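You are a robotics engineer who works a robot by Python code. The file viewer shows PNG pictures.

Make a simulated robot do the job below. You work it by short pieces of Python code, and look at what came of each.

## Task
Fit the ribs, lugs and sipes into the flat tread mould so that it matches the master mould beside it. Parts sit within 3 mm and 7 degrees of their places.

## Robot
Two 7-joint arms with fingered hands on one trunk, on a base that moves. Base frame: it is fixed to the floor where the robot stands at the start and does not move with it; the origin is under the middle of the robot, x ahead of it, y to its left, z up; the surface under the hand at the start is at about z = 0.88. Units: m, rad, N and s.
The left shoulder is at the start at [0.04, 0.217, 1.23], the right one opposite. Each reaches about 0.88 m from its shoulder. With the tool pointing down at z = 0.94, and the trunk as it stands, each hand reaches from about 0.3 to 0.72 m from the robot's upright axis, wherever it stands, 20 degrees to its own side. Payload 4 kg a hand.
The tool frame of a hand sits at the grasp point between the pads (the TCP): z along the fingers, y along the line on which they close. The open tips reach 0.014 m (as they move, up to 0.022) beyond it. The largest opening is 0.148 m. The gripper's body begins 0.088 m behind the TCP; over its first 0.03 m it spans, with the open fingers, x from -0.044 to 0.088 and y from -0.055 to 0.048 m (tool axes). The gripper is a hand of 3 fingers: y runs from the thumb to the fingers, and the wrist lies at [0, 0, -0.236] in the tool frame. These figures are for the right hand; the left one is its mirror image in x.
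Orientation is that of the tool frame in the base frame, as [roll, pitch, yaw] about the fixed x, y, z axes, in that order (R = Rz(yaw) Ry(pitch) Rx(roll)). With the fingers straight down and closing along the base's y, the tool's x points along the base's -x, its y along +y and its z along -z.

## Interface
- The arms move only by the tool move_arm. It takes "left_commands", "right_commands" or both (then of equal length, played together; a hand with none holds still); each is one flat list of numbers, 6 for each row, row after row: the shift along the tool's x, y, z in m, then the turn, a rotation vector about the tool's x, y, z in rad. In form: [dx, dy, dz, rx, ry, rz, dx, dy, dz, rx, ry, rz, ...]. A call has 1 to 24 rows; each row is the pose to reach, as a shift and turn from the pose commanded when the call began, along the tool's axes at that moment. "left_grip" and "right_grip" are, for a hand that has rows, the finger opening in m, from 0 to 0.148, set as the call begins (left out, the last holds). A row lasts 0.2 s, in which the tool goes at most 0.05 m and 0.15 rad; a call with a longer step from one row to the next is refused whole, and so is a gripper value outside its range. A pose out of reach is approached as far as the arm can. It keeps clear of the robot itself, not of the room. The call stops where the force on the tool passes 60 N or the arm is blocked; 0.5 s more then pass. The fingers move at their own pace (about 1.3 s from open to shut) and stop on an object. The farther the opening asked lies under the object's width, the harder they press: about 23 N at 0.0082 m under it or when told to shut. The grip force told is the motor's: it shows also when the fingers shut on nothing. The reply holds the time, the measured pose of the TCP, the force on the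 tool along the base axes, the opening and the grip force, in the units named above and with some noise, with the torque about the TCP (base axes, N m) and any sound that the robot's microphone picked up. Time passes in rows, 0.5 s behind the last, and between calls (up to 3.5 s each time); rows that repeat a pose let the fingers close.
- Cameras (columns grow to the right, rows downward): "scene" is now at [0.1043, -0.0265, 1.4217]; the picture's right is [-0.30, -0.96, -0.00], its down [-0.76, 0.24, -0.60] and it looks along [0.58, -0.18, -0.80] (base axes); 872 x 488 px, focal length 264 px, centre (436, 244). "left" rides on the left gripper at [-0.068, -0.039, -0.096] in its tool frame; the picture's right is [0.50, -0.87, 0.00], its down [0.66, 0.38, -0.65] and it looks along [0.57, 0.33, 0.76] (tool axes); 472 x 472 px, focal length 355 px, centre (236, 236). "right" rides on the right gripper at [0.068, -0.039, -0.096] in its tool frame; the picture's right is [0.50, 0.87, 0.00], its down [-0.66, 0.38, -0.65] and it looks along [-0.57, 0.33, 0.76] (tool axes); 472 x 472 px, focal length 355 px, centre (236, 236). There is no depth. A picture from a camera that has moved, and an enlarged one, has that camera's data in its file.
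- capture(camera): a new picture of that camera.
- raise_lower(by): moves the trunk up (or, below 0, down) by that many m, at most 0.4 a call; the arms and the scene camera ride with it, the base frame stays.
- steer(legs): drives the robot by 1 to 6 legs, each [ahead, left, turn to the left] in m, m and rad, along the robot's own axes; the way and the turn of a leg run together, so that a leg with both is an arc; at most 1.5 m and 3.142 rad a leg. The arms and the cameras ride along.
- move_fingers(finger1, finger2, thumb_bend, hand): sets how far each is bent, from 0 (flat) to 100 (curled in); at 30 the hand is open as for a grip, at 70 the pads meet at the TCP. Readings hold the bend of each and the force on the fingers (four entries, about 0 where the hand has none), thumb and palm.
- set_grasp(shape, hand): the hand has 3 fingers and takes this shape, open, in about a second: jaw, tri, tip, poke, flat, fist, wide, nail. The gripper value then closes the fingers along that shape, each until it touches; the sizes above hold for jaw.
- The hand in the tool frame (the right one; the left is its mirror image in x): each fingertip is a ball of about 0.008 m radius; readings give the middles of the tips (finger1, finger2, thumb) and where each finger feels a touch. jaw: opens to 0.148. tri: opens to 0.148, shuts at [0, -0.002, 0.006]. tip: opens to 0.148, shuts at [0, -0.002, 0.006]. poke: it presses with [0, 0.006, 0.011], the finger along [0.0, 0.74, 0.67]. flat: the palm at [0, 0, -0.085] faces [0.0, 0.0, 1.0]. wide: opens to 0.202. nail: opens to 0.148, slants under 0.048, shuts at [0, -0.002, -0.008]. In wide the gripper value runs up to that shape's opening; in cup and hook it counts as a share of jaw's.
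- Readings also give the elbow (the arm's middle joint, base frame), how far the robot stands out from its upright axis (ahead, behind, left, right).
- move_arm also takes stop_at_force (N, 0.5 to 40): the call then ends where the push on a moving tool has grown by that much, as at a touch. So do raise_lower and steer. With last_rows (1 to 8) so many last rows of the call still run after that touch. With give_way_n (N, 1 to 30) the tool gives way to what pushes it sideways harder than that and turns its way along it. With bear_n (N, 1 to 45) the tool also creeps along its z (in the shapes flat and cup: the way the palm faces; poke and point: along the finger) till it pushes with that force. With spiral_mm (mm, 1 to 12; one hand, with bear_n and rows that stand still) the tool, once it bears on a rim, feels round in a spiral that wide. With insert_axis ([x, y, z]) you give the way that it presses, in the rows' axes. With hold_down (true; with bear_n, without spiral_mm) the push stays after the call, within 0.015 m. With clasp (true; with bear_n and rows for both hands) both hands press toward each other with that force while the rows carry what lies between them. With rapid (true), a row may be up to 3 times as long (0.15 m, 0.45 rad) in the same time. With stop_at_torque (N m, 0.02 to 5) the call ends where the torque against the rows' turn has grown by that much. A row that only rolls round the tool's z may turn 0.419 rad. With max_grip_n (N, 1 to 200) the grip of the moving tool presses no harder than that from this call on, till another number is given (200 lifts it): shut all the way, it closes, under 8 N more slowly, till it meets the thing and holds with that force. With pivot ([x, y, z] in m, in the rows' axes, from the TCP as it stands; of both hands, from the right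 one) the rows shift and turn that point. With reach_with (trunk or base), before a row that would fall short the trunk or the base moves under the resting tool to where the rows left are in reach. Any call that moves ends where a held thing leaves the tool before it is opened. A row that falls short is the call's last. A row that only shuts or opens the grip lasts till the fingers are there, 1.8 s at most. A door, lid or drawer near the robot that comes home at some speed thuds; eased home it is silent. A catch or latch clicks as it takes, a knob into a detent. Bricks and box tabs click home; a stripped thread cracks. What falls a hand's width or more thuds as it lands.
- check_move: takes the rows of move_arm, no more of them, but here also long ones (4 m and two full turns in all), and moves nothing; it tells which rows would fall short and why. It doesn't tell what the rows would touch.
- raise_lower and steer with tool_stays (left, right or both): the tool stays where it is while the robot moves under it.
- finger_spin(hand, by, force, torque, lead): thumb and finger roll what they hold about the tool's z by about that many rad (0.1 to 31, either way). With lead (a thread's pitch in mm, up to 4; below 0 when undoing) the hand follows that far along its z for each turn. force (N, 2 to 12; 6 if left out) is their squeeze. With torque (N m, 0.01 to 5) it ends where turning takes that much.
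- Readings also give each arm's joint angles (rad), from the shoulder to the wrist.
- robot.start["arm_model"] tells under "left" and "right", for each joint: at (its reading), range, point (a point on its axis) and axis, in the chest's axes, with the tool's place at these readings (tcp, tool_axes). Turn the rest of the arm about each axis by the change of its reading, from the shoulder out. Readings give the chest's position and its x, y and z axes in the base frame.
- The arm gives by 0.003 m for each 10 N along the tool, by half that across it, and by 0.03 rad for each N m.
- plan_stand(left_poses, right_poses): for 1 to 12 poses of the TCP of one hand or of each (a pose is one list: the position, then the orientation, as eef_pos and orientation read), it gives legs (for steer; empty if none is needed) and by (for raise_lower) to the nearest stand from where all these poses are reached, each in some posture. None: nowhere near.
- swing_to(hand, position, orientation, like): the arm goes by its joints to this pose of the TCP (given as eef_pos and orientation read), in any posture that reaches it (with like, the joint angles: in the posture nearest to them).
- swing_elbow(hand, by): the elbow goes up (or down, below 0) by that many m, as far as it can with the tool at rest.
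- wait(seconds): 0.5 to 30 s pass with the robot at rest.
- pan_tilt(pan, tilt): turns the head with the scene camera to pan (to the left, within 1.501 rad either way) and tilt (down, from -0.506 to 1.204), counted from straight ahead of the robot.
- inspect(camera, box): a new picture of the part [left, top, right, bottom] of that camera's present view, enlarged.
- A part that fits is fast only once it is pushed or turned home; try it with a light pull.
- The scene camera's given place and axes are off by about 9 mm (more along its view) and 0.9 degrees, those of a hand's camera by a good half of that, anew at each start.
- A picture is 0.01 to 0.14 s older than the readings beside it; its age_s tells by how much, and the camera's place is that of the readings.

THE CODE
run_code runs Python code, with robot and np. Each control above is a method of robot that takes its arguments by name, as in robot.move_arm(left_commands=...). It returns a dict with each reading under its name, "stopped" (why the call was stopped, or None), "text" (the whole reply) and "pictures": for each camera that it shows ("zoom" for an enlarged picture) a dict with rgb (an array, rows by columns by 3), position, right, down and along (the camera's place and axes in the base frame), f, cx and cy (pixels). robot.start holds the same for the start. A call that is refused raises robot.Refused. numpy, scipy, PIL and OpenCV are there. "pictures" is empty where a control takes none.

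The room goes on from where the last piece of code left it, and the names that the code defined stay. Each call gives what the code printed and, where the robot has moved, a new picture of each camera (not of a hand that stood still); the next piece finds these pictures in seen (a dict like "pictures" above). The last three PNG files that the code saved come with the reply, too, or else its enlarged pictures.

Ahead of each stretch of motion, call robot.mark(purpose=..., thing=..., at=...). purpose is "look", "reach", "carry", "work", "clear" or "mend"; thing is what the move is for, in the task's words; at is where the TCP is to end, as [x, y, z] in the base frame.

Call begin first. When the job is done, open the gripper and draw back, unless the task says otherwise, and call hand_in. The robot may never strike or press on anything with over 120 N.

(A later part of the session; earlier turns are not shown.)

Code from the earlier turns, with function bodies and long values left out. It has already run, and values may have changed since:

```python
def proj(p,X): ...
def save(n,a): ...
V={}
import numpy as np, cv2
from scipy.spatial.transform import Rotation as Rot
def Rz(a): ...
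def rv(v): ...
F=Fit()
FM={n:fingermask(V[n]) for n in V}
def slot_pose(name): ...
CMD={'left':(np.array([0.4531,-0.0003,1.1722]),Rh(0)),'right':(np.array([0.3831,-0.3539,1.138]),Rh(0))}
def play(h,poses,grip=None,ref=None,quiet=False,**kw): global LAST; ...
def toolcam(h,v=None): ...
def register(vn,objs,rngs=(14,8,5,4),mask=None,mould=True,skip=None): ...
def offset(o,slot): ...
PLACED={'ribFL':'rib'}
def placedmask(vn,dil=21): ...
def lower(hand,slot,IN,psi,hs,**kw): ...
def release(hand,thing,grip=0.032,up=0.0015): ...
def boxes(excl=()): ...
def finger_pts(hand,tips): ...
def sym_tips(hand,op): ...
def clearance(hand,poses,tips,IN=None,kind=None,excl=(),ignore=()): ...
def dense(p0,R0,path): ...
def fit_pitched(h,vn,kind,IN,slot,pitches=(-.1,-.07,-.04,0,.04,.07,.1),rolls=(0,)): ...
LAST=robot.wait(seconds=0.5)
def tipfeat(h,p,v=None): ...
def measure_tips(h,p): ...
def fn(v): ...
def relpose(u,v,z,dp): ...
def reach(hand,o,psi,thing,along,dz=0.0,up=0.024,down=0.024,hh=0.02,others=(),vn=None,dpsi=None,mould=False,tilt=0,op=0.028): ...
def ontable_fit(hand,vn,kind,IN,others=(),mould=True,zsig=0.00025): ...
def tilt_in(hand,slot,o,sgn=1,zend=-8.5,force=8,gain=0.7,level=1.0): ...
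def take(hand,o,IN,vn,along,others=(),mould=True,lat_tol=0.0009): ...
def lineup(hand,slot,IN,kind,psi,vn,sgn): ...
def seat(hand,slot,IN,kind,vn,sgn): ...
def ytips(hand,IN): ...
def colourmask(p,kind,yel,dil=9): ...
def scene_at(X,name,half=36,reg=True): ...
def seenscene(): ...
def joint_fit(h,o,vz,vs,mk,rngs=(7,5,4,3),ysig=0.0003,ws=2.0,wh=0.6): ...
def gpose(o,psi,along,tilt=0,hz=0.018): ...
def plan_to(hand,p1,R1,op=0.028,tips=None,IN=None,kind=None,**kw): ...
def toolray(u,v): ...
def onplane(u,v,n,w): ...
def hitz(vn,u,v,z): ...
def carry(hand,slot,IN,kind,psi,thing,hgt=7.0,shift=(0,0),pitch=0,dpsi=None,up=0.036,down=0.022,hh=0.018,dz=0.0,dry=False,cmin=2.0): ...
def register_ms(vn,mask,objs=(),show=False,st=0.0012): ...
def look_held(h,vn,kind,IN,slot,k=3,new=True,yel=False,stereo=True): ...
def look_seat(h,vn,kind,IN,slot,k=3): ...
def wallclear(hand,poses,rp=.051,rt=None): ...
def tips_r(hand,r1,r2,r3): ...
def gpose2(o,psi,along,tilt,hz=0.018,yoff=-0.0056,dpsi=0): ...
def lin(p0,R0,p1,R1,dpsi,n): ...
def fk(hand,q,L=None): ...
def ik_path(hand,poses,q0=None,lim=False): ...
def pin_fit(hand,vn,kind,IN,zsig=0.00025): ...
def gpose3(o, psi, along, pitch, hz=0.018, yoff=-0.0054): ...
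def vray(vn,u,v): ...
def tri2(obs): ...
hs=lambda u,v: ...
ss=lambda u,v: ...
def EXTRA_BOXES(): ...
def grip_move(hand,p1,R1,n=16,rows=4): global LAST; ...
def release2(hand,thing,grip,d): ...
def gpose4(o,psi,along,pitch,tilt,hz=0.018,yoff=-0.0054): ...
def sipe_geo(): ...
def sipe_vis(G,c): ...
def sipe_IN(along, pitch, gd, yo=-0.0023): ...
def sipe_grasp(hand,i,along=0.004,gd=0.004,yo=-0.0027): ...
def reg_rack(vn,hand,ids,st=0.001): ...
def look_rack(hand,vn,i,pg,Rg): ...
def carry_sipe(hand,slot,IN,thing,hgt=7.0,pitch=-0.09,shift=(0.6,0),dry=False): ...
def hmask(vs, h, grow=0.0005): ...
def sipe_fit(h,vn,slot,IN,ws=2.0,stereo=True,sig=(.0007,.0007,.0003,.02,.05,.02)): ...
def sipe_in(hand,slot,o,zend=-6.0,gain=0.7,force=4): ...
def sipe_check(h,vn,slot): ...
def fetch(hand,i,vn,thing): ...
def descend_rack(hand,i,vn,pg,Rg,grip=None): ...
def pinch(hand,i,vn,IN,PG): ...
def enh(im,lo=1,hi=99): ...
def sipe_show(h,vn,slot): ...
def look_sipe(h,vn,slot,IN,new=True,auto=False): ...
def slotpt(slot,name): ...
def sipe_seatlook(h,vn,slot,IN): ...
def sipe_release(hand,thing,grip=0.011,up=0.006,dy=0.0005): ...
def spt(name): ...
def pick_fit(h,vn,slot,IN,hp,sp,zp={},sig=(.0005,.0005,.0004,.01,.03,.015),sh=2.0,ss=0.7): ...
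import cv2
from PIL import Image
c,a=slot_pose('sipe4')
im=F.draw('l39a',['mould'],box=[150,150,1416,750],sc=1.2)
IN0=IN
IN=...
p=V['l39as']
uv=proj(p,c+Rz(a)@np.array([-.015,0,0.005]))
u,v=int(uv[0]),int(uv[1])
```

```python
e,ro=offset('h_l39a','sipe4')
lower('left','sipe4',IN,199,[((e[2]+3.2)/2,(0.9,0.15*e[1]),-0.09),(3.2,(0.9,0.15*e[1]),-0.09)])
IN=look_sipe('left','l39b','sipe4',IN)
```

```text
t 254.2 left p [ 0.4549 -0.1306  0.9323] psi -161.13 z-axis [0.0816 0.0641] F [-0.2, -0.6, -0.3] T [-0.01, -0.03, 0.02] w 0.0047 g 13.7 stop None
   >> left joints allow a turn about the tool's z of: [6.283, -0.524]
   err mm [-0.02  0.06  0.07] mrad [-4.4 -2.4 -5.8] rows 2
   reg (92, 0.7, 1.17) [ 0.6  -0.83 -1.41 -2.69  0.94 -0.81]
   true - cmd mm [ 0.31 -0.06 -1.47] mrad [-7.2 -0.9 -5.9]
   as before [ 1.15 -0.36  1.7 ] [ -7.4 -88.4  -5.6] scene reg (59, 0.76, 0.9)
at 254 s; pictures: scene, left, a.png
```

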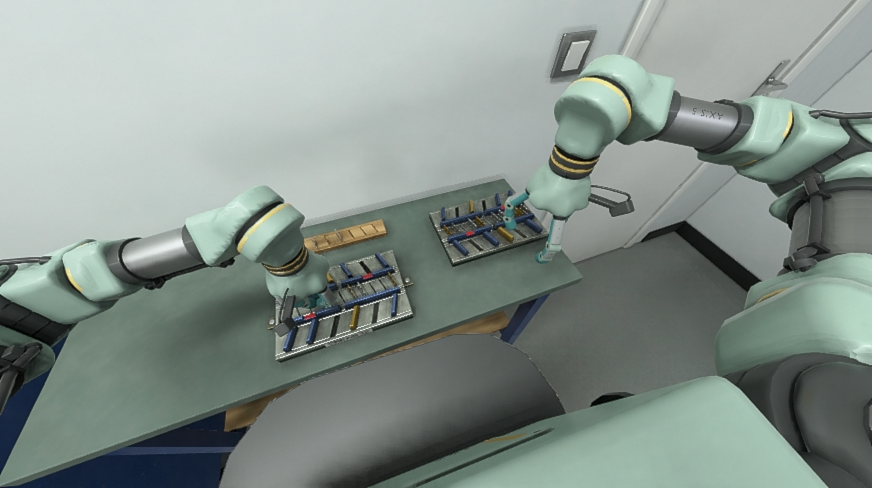

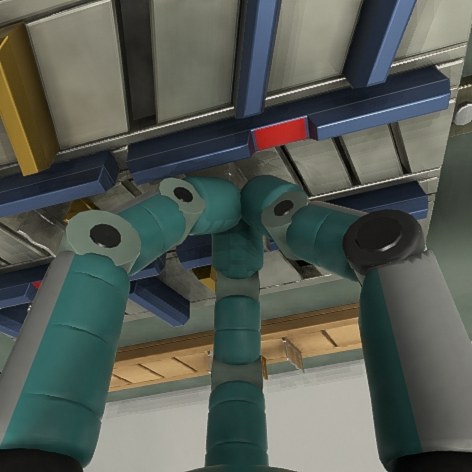

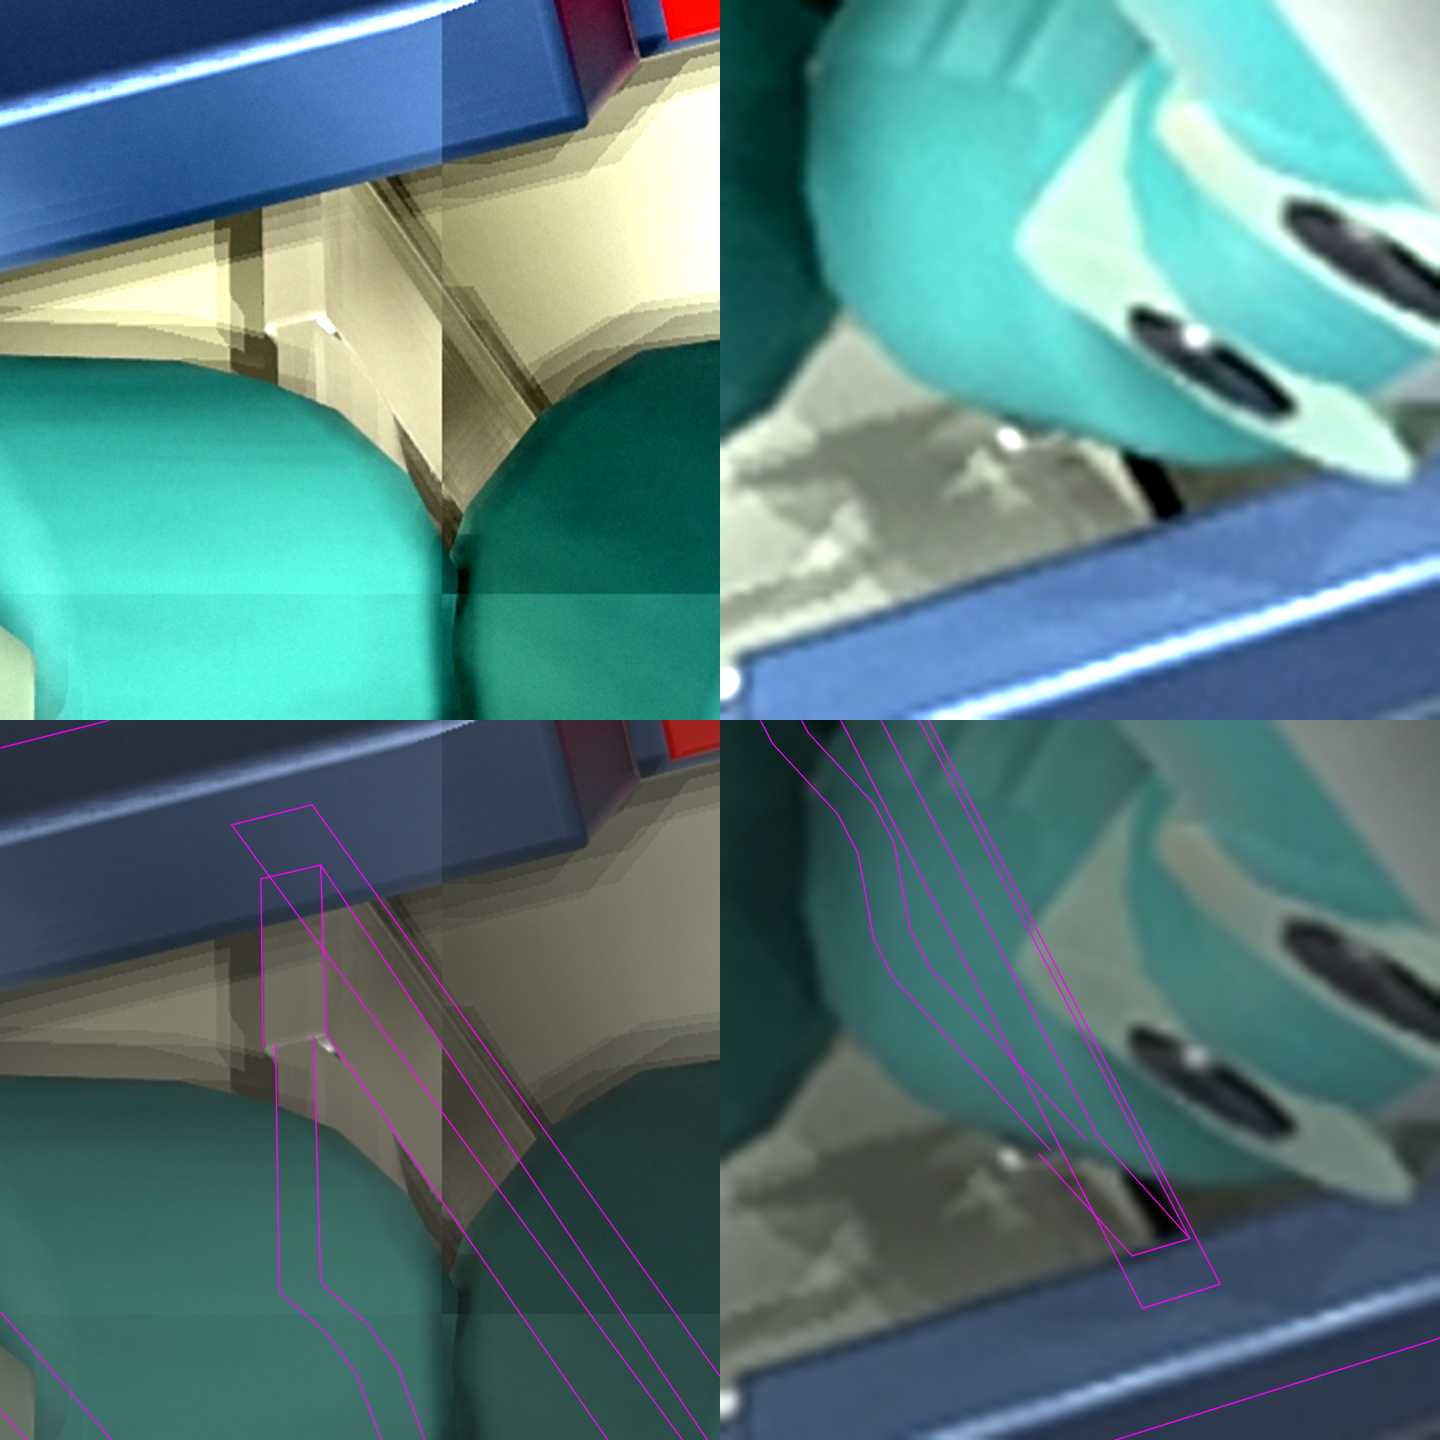

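```python
IN1=IN
IN=pick_fit('left','l39b','sipe4',IN1,dict(Fr=(265,330),Fl=(326,315),**{'Sl~':(462,290)}),{'Fl':(1008,446),'Br~':(1148,500)},sig=(.0003,.0003,.0003,.01,.02,.01))
p=V['l39bs']; uv=proj(p,c+Rz(a)@np.array([-.015,0,0.005])); u,v=int(uv[0]),int(uv[1])
save('b.png',F.draw('l39bs',['mould','h_l39b'],box=[u-120,v-60,u+150,v+60],sc=5))
save('a.png',F.draw('l39bz',['mould','h_l39b'],box=[100,100,700,500],sc=2))
```

```text
picked [0.15 0.37 3.91] [ -5.8 -86.5  -6.5] res [-0.  -0.3  0.6 -0.1 -1.1  0.8 -0.5 -0.3 -0.3  0.2  0.5 -0.1  0.1  0.2 -1.1  0.3  3.4]
   near bottom end in slot frame (slot end -16.9) [-16.19   0.48   2.49]
   in tool: bottom centre mm [ 3.77 -2.14 25.83] turn mrad (x,y,z) [-37.2  -9.1  -7.6]
at 254 s; pictures: b.png, a.png
```

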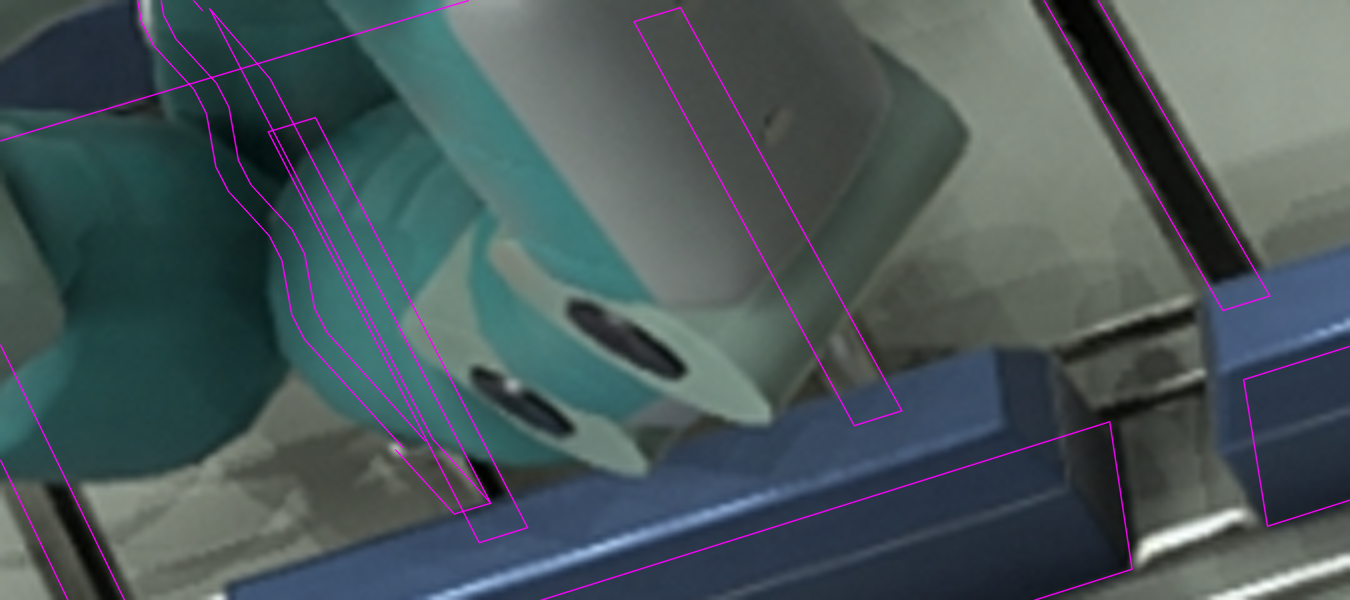

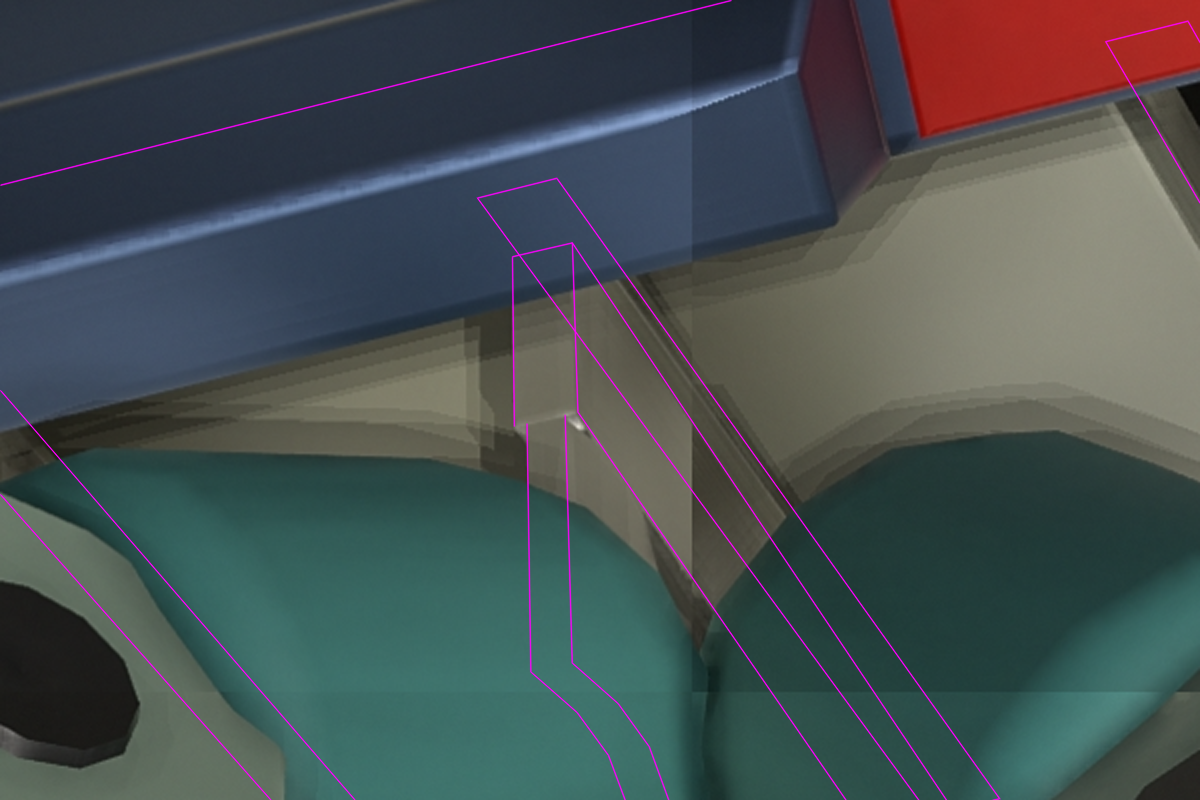

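```python
r=robot.capture(camera='right'); pr=r['pictures']['right']
print(proj(pr,c+[0,0,.01]), pr['position'])
Image.fromarray(pr['rgb']).resize((944,944)).save('b.png')
print(r['left_eef_pos'] if 'left_eef_pos' in r else list(r.keys()))
```

```text
[492.1891 369.756 ] [ 0.3514 -0.6102  1.126 ]
['stopped', 'text', 'taken', 'pictures']
at 254 s; pictures: b.png
```

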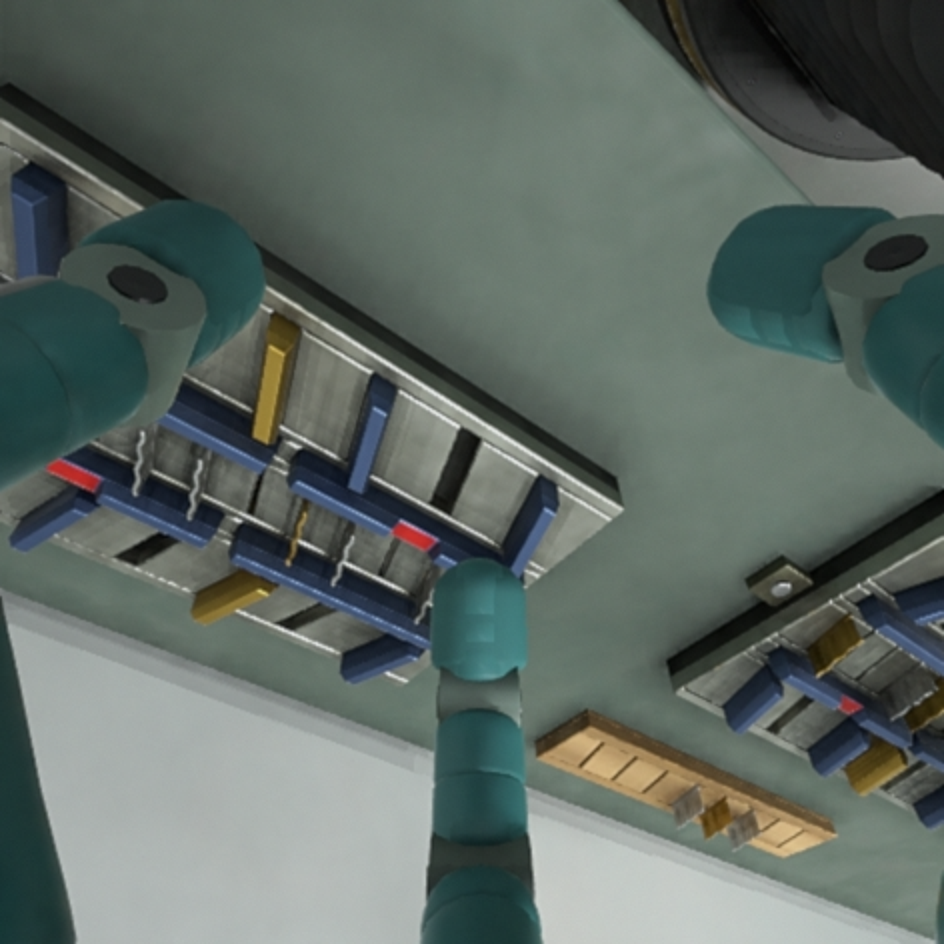

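```python
pid='n.'+V['l39b']['pid']; print(np.round(F.v[pid]*1000,2))
keep=F.v[pid].copy()
mask=FM['l39b']|placedmask('l39b',13)
def partpose(vn,IN,h='left'):
    R,t=F.cam(V[vn]); Rc,tc=toolcam(h); Rt=R@Rc.T; pt=t-Rt@tc
    return Rt@IN[0], pt+Rt@IN[1]
def rel(vn,IN,slot):
    c,a=slot_pose(slot); Ro,to=partpose(vn,IN); return np.round(Rz(-a)@(to-c)*1000,2)
print(rel('l39b',IN,'sipe4'))
rng=np.random.default_rng(0)
for k in range(14):
    F.v[pid][:]=keep+np.r_[rng.normal(0,.001,3),rng.normal(0,.002,3)] if k else keep
    register('l39b',[],rngs=(8,6,4),mask=mask); print(F.stat('l39b','mould'),np.round(F.v[pid]*1000,2),rel('l39b',IN,'sipe4'))
F.v[pid][:]=keep
```

```text
[-0.47 -0.53  0.66 -2.69  0.94 -0.81]
[0.15 0.37 3.91]
(106, 0.31, 0.6) [ 0.08 -0.57 -0.74 -1.44  1.44 -0.28] [0.65 0.19 2.51]
(107, 0.35, 0.63) [ 0.1  -0.57 -0.76 -1.44  1.37 -0.04] [0.68 0.18 2.5 ]
(105, 0.76, 1.01) [ 0.64 -0.07 -1.16 -5.87 -0.42 -3.03] [1.37 0.33 2.07]
(90, 0.55, 0.67) [-1.07 -0.94 -0.71 -1.05 -1.37 -0.33] [-0.48  0.2   2.56]
(104, 0.96, 1.23) [ 0.02  0.16 -0.72 -5.   -1.84 -2.36] [0.91 0.77 2.52]
(106, 0.35, 0.63) [ 0.11 -0.57 -0.77 -1.47  1.39 -0.1 ] [0.68 0.18 2.49]
(108, 0.5, 0.73) [-0.05 -0.58 -0.74 -1.54  0.89 -0.97] [0.55 0.21 2.52]
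(107, 0.53, 0.79) [-0.08 -0.58 -0.72 -1.53  0.92 -1.2 ] [0.52 0.22 2.54]
(100, 0.29, 0.94) [-0.2  -0.5  -0.07  2.46  1.06 -0.11] [0.46 0.44 3.21]
(89, 0.79, 1.34) [ 1.06  0.04 -0.15  1.32  0.71 -0.42] [1.83 0.49 3.13]
(103, 0.54, 0.98) [-0.79 -0.39 -0.14 -0.08 -0.07 -2.42] [-0.05  0.66  3.13]
(98, 1.17, 1.55) [-0.65 -1.1  -0.45  1.84  1.39  0.39] [-0.18  0.01  2.83]
(79, 1.18, 1.3) [ 1.48  0.29  0.7  -0.74  0.29  1.88] [2.29 0.54 3.97]
(79, 0.97, 1.26) [ 0.76 -1.14  1.95  1.33 -1.59  1.12] [ 1.2  -0.53  5.23]
at 254 s; pictures: none, as the robot has not moved
```

```python
def best_reg(vn,IN,slot,n=12):
    pid='n.'+V[vn]['pid']; keep=F.v[pid].copy(); mask=FM[vn]|placedmask(vn,13); rng=np.random.default_rng(1); res=[]
    for k in range(n):
        base=keep if k<n//2 else max(res,key=lambda r:r[0][0]/(1+r[0][2]))[1]
        F.v[pid][:]=base+(np.r_[rng.normal(0,.0008,3),rng.normal(0,.002,3)] if k else 0)
        register(vn,[],rngs=(8,6,4),mask=mask); res.append((F.stat(vn,'mould'),F.v[pid].copy(),rel(vn,IN,slot)))
    res.sort(key=lambda r:-r[0][0]/(1+r[0][2])); F.v[pid][:]=res[0][1]
    for r in res[:3]: print('   reg',r[0],r[2])
    return res[0][2]
def sipe_in2(hand,slot,vn,IN,e,zend=-5.8,gain=0.8,force=4):
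    p0,R0=CMD[hand]; c,a=slot_pose(slot); Ro,_=partpose(vn,IN); to=c+Rz(a)@np.array(e)/1000
    Q=Rz(-a)@Ro
    if Q[0,0]<0: Q=Q@Rz(np.pi)
    ro=Rot.from_matrix(Q).as_rotvec(); print('ro',np.round(ro*1000,1)); P=ro[1]; v=e[1]*(1-gain)
    def rp(u,v,z,f):
        Q=Rz(a)@rv([0,-P*f,0])@Rz(-a); return c+Rz(a)@np.array([u,v,z])/1000+Q@(p0-to),Q@R0
    seq=[(0.8,v,min(e[2]-0.5,2.2),0),(0.7,v,0.9,0),(0.2,v,0.1,0),(-0.4,v,-0.3,0),(-0.4,v*.5,-1.4,.05),(-0.35,0,-2.6,.3),(-0.2,0,-4,.75),(0,0,zend+.7,1),(0,0,zend,1)]
    poses=[rp(*x) for x in seq]; print(clearance(hand,poses[-1:],LAST[hand+'_fingertips'])); play(hand,poses,ref=CMD[hand],stop_at_force=force); CMD[hand]=poses[-1]
e=best_reg('l39b',IN,'sipe4'); print(e)
sipe_in2('left','sipe4','l39b',IN,(0.65,0.42,2.6))
sipe_seatlook('left','l39c','sipe4',IN)
```

```text
reg (106, 0.31, 0.6) [0.65 0.19 2.51]
   reg (107, 0.36, 0.63) [0.65 0.19 2.51]
   reg (107, 0.33, 0.64) [0.64 0.19 2.52]
[0.65 0.19 2.51]
ro [ -4.5 -86.5  -6.1]
[(('fingers', 'sipe5'), 2.5, 0), (('fingers', 'ribNL'), 3.1, 0), (('fingers', 'ribFL'), 4.7, 0), (('fingers', 'plate'), 8.6, 0)]
t 256.3 left p [ 0.4562 -0.1315  0.9246] psi -161.18 z-axis [-0.0005  0.0417] F [1.1, 0.0, 0.5] T [-0.01, -0.01, 0.03] w 0.0051 g 14.2 stop None
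   >> left joints allow a turn about the tool's z of: [6.109, -0.524]
   err mm [ 0.34 -1.24 -0.3 ] mrad [ 9.2 -1.   2. ] rows 9
   reg (101, 0.62, 0.74) [-0.27  0.42 -0.56 -0.84  0.65  0.05]
   if unmoved in hand [-0.18 -0.35 -5.16] [ 1.5 -2.5 -5.6]
   true - cmd mm [ 0.29 -0.42 -0.73]
at 256 s; pictures: scene, left, a.png
```

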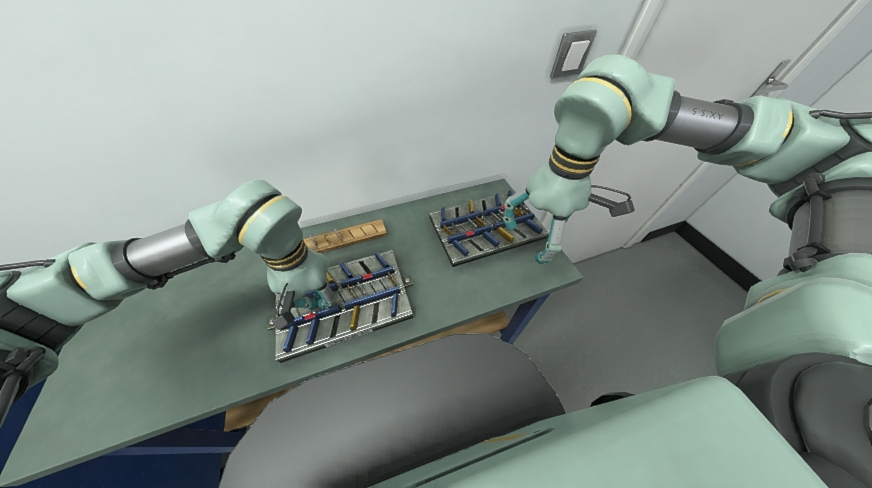

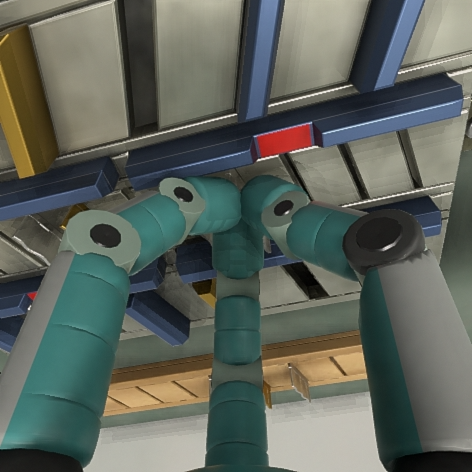

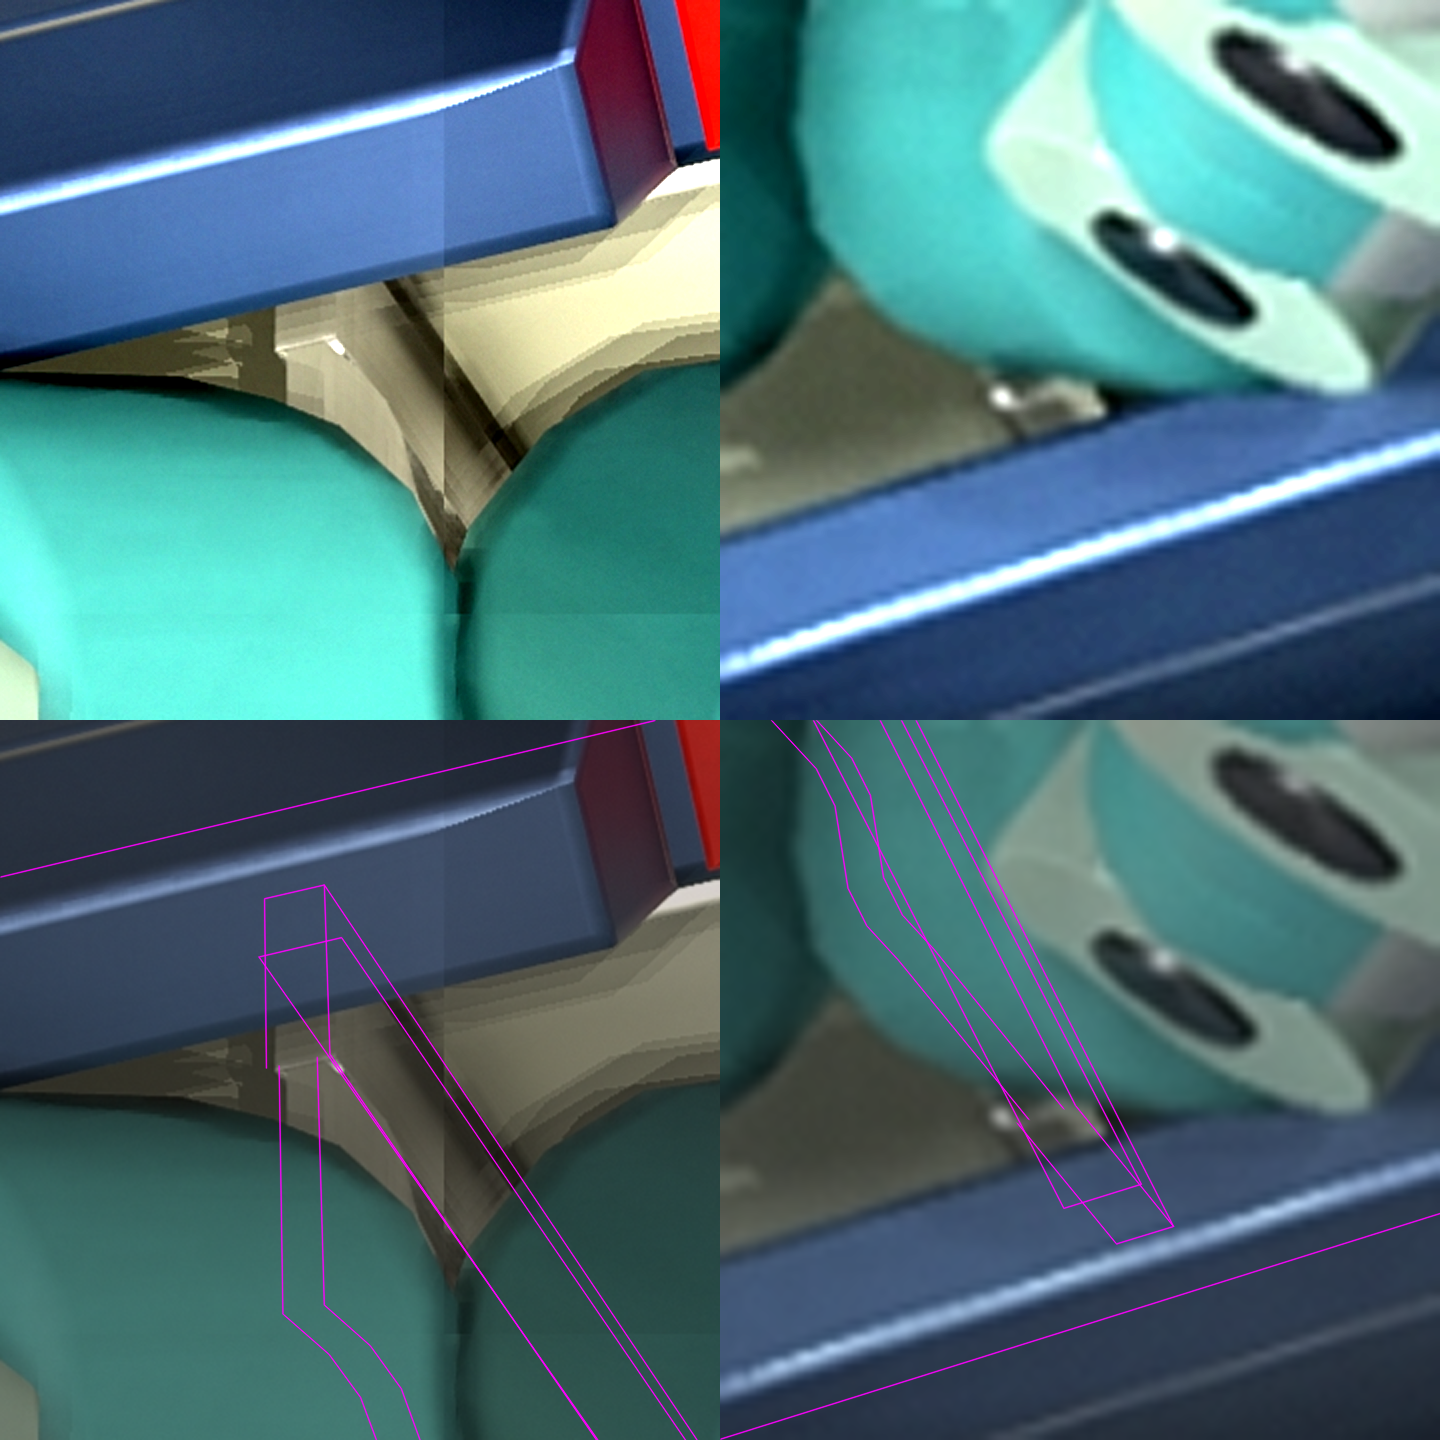

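```python
sipe_release('left','silver sipe',grip=0.011,up=0.006)
PLACED['sipe4']='sipe'
sipe_check('left','l39d','sipe4')
```

```text
[(('fingers', 'sipe5'), 1.7, 0), (('fingers', 'ribNL'), 2.7, 0), (('fingers', 'ribFL'), 3.7, 0), (('fingers', 'plate'), 12.4, 0)]
t 258.1 left p [ 0.4548 -0.131   0.9281] psi -161.18 z-axis [-0.0005  0.0417] F [-0.4, 0.4, -0.7] T [-0.02, 0.0, -0.02] w 0.0095 g 0.1 stop None
   >> left joints allow a turn about the tool's z of: [6.109, -0.524]
   tips [[-0.0081, 0.0049, 0.0053], [0.0092, 0.0057, 0.0049], [0.0001, -0.0116, 0.0057]] [0.1, 0.2, 0.0, 0.0, 0.2, 0.0]
   reg (101, 1.14, 1.4) [ 0.64 -0.63  0.47  1.47  2.47  2.84]
   hand 0.51 [-0.27 -0.43 -3.95] [ 18.7 -13.5   7.9]
at 258 s; pictures: scene, left, a.png
```

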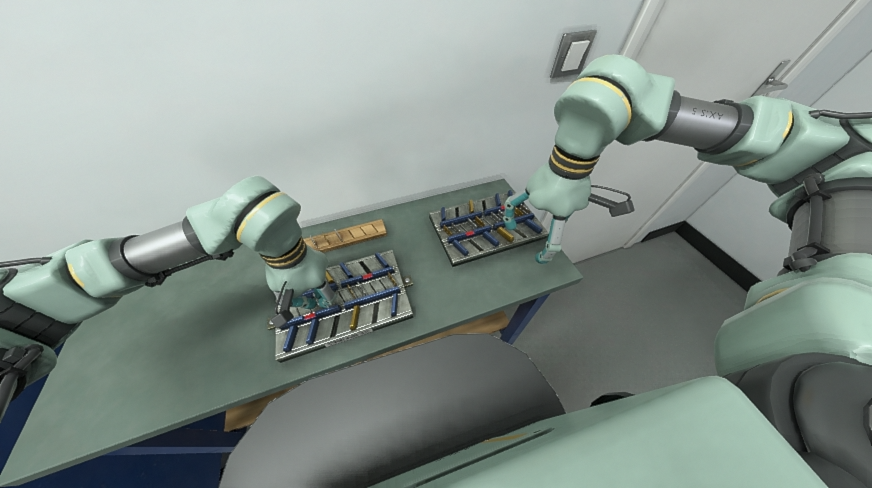

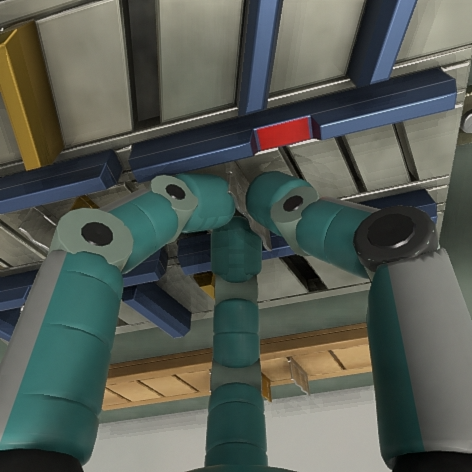

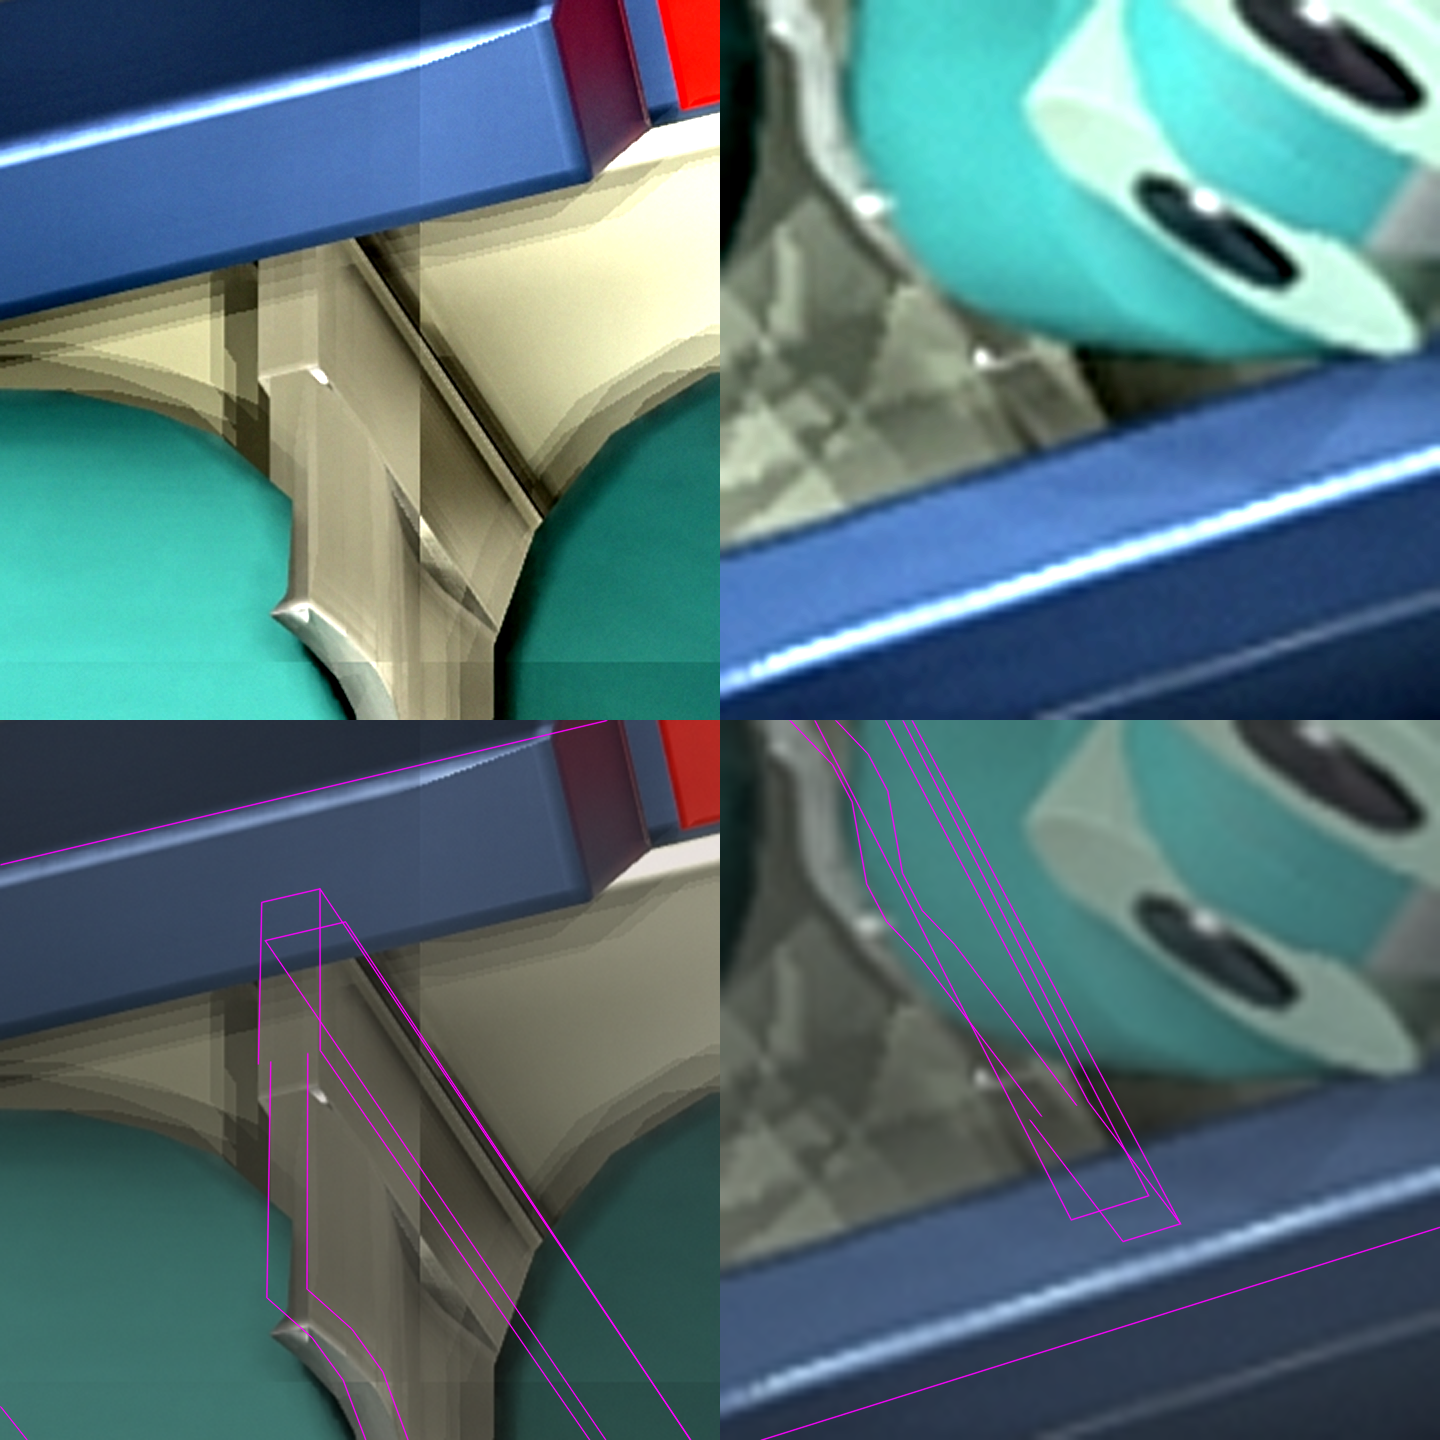

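```python
sipe_check('left','l39e','sipe4')
print(best_reg('l39e',IN,'sipe4'))
save('b.png',cv2.resize(V['l39ez']['rgb'],None,fx=1.4,fy=1.4,interpolation=cv2.INTER_CUBIC))
print(LAST['text'])
```

```text
reg (102, 1.0, 1.13) [ 0.28 -0.78  0.49  2.45  0.64  2.27]
   hand 0.51 [-0.32 -0.51 -4.53] [ 23.8 -11.6  10.3]
   reg (139, 0.6, 0.9) [ 0.15 -0.83 -0.14]
   reg (135, 0.5, 0.86) [ 0.2  -0.9  -0.32]
   reg (133, 0.69, 0.93) [ 0.66 -0.65 -0.86]
[ 0.15 -0.83 -0.14]
t: 258.1
left_eef_pos: [0.4548, -0.131, 0.9281]
left_orientation: [-3.102, -0.013, 0.328]
left_wrist_force: [-0.4, 0.4, -0.7]
left_wrist_torque: [-0.02, 0.0, -0.02]
left_width: 0.0095
left_grip_force: 0.1
left_shape: jaw
left_bend: [69.0, 70.0, 67.0]
left_finger forces: [0.1, 0.2, 0.0, 0.0, 0.2, 0.0]
left_fingertips: [[-0.0081, 0.0049, 0.0053], [0.0092, 0.0057, 0.0049], [0.0001, -0.0116, 0.0057]]
left_joint angles: [1.26, 0.567, -1.391, 2.098, -2.56, 2.175, 2.63]
left_elbow: [0.4016, 0.1316, 1.1347]
right_eef_pos: [0.4101, -0.56, 1.0276]
right_orientation: [3.137, 0.001, -2.967]
right_wrist_force: [0.3, 0.4, -0.3]
right_wrist_torque: [-0.02, 0.0, 0.0]
right_width: 0.0796
right_grip_force: 0.0
right_shape: jaw
right_bend: [49.0, 48.0, 49.0]
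right_finger forces: [0.0, 0.0, 0.0, 0.0, 0.1, 0.1]
right_fingertips: [[0.041, 0.0244, 0.0059], [-0.0424, 0.0229, 0.0065], [0.0006, -0.0485, 0.006]]
right_joint angles: [1.538, 1.166, -1.388, 2.285, -2.19, 2.087, 1.808]
right_elbow: [0.2612, -0.793, 1.2293]
left joints allow a turn about the tool's z of: [6.109, -0.524]
trunk travel left (down, up): [-0.4, 0.106]
robot x, y, heading: [0.0495, -0.2517, -0.0]
stands out: [0.467, 0.276, 0.453, 0.609]
chest position: [0.0547, -0.2546, 1.2287]
chest axes: [[1.0, -0.0027, -0.004], [0.0027, 1.0, 0.0009], [0.004, -0.001, 1.0]]
head pan, tilt: [-0.3, 0.918]
at 258 s; pictures: a.png, b.png
```

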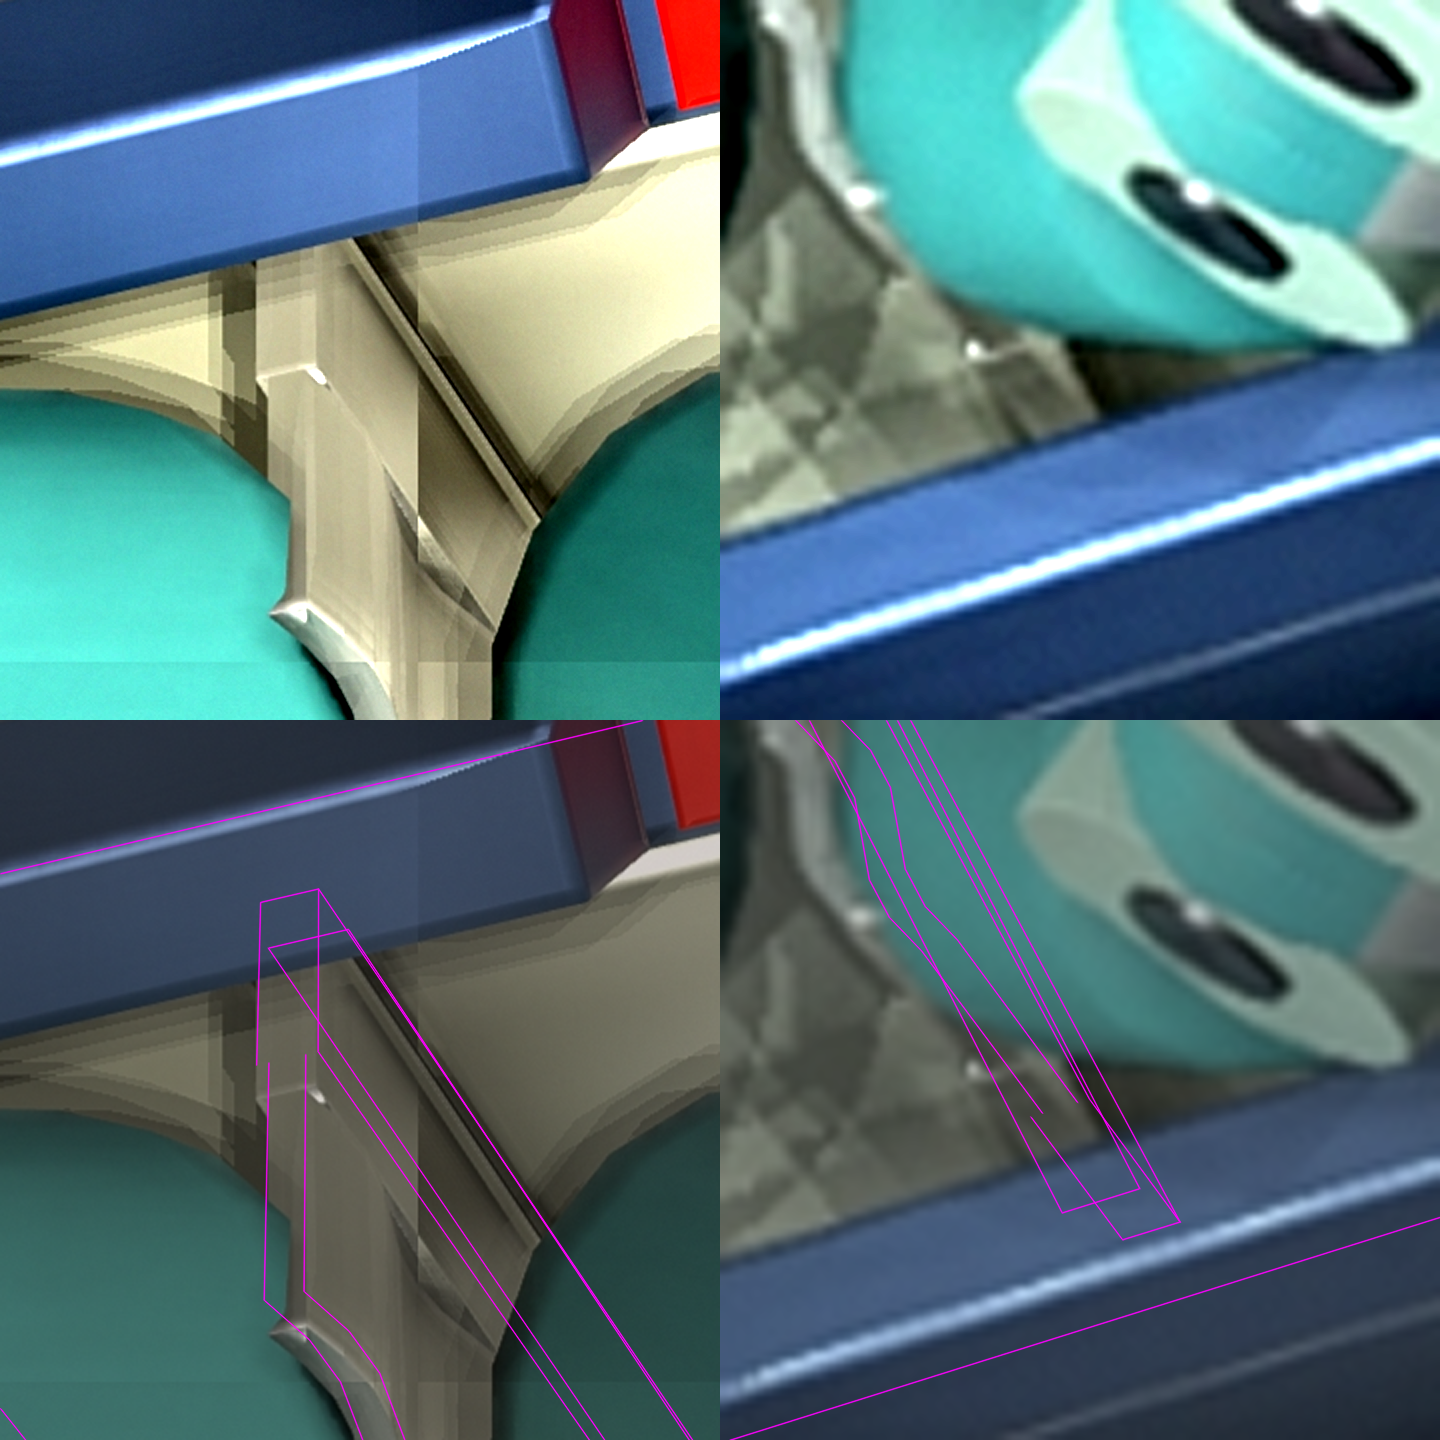

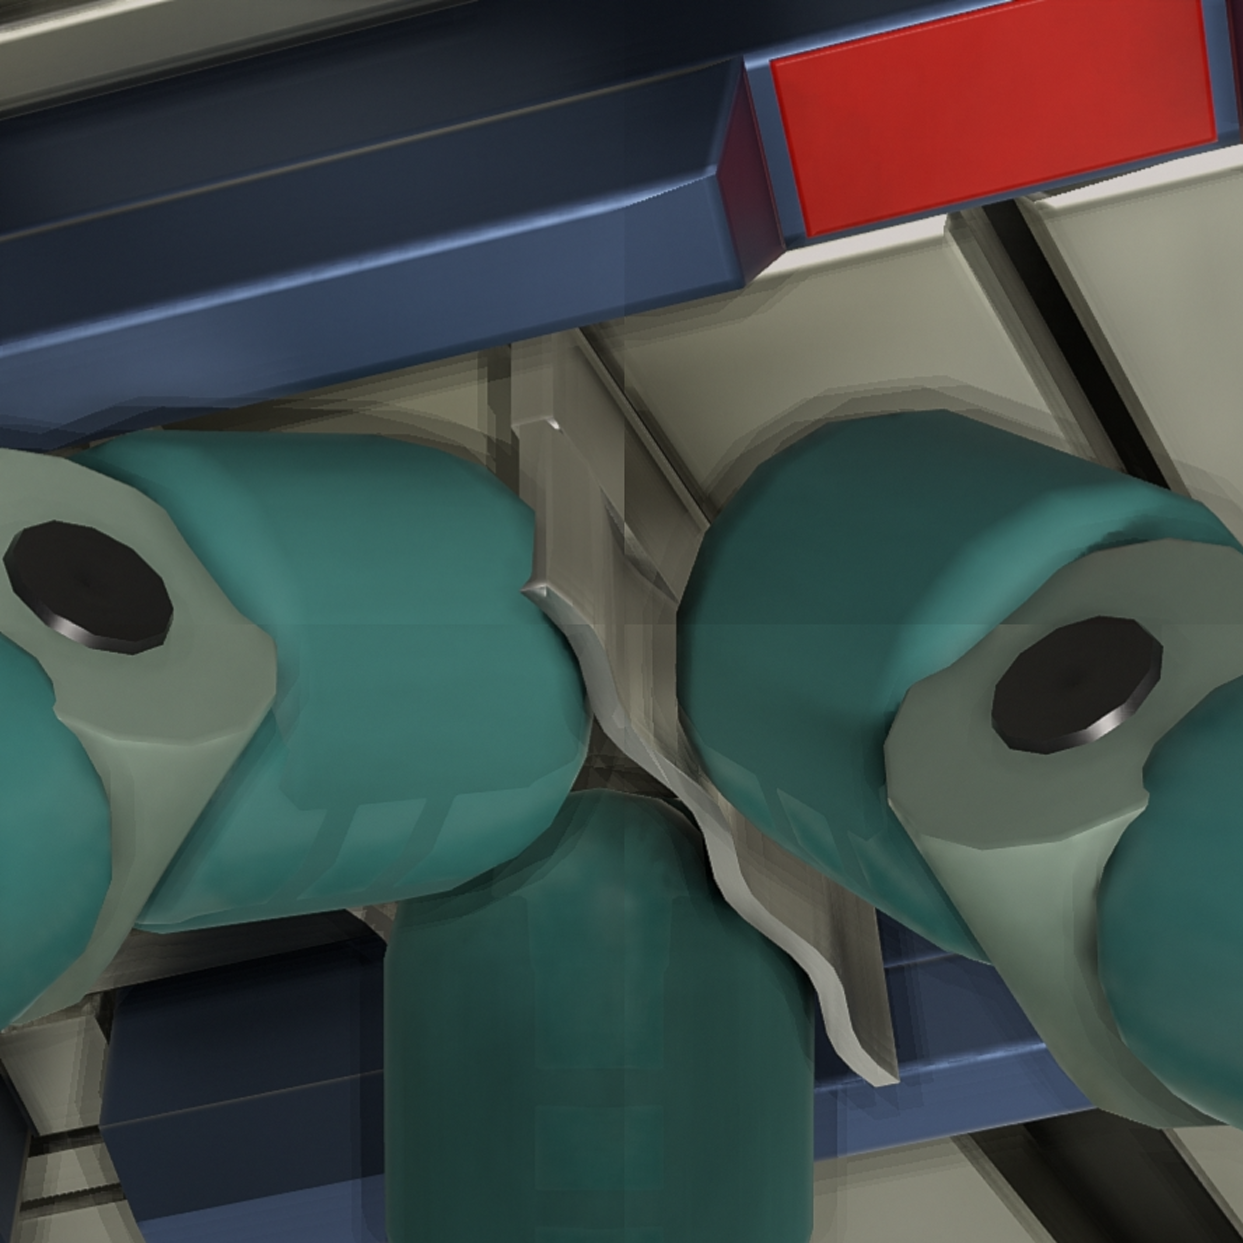

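```python
INs=IN
IN2=pick_fit('left','l39e','sipe4',INs,dict(Fr=(257,383),Fl=(316,367),Tl=(308,603)),{'Fl':(972,358),'Fr':(1028,343)},zp=dict(Ur=(876/1.4,1086/1.4),Ul=(898/1.4,1081/1.4)),sig=(.001,.001,.001,.03,.05,.02))
p=V['l39es']; uv=proj(p,c+Rz(a)@np.array([-.015,0,0.005])); u,v=int(uv[0]),int(uv[1])
save('b.png',F.draw('l39es',['mould','h_l39e'],box=[u-120,v-110,u+150,v+60],sc=5))
save('a.png',F.draw('l39ez',['mould','h_l39e'],box=[200,130,760,800],sc=2))
```

```text
picked [ 0.31 -0.21 -0.31] [ -4.8 -26.3  -3.5] res [-0.8 -0.5  0.3 -0.1  0.3  0.4 -0.6  0.   0.7  0.  -0.2  0.1  0.3 -0.4  0.1  0.5 -0.1  0.1 -0.1 -1.4 -0.4  0.3 -0.1]
   near bottom end in slot frame (slot end -16.9) [-16.09  -0.15  -0.74]
   in tool: bottom centre mm [ 4.06 -2.58 25.97] turn mrad (x,y,z) [-44.2  17.9 -10. ]
at 258 s; pictures: b.png, a.png
```

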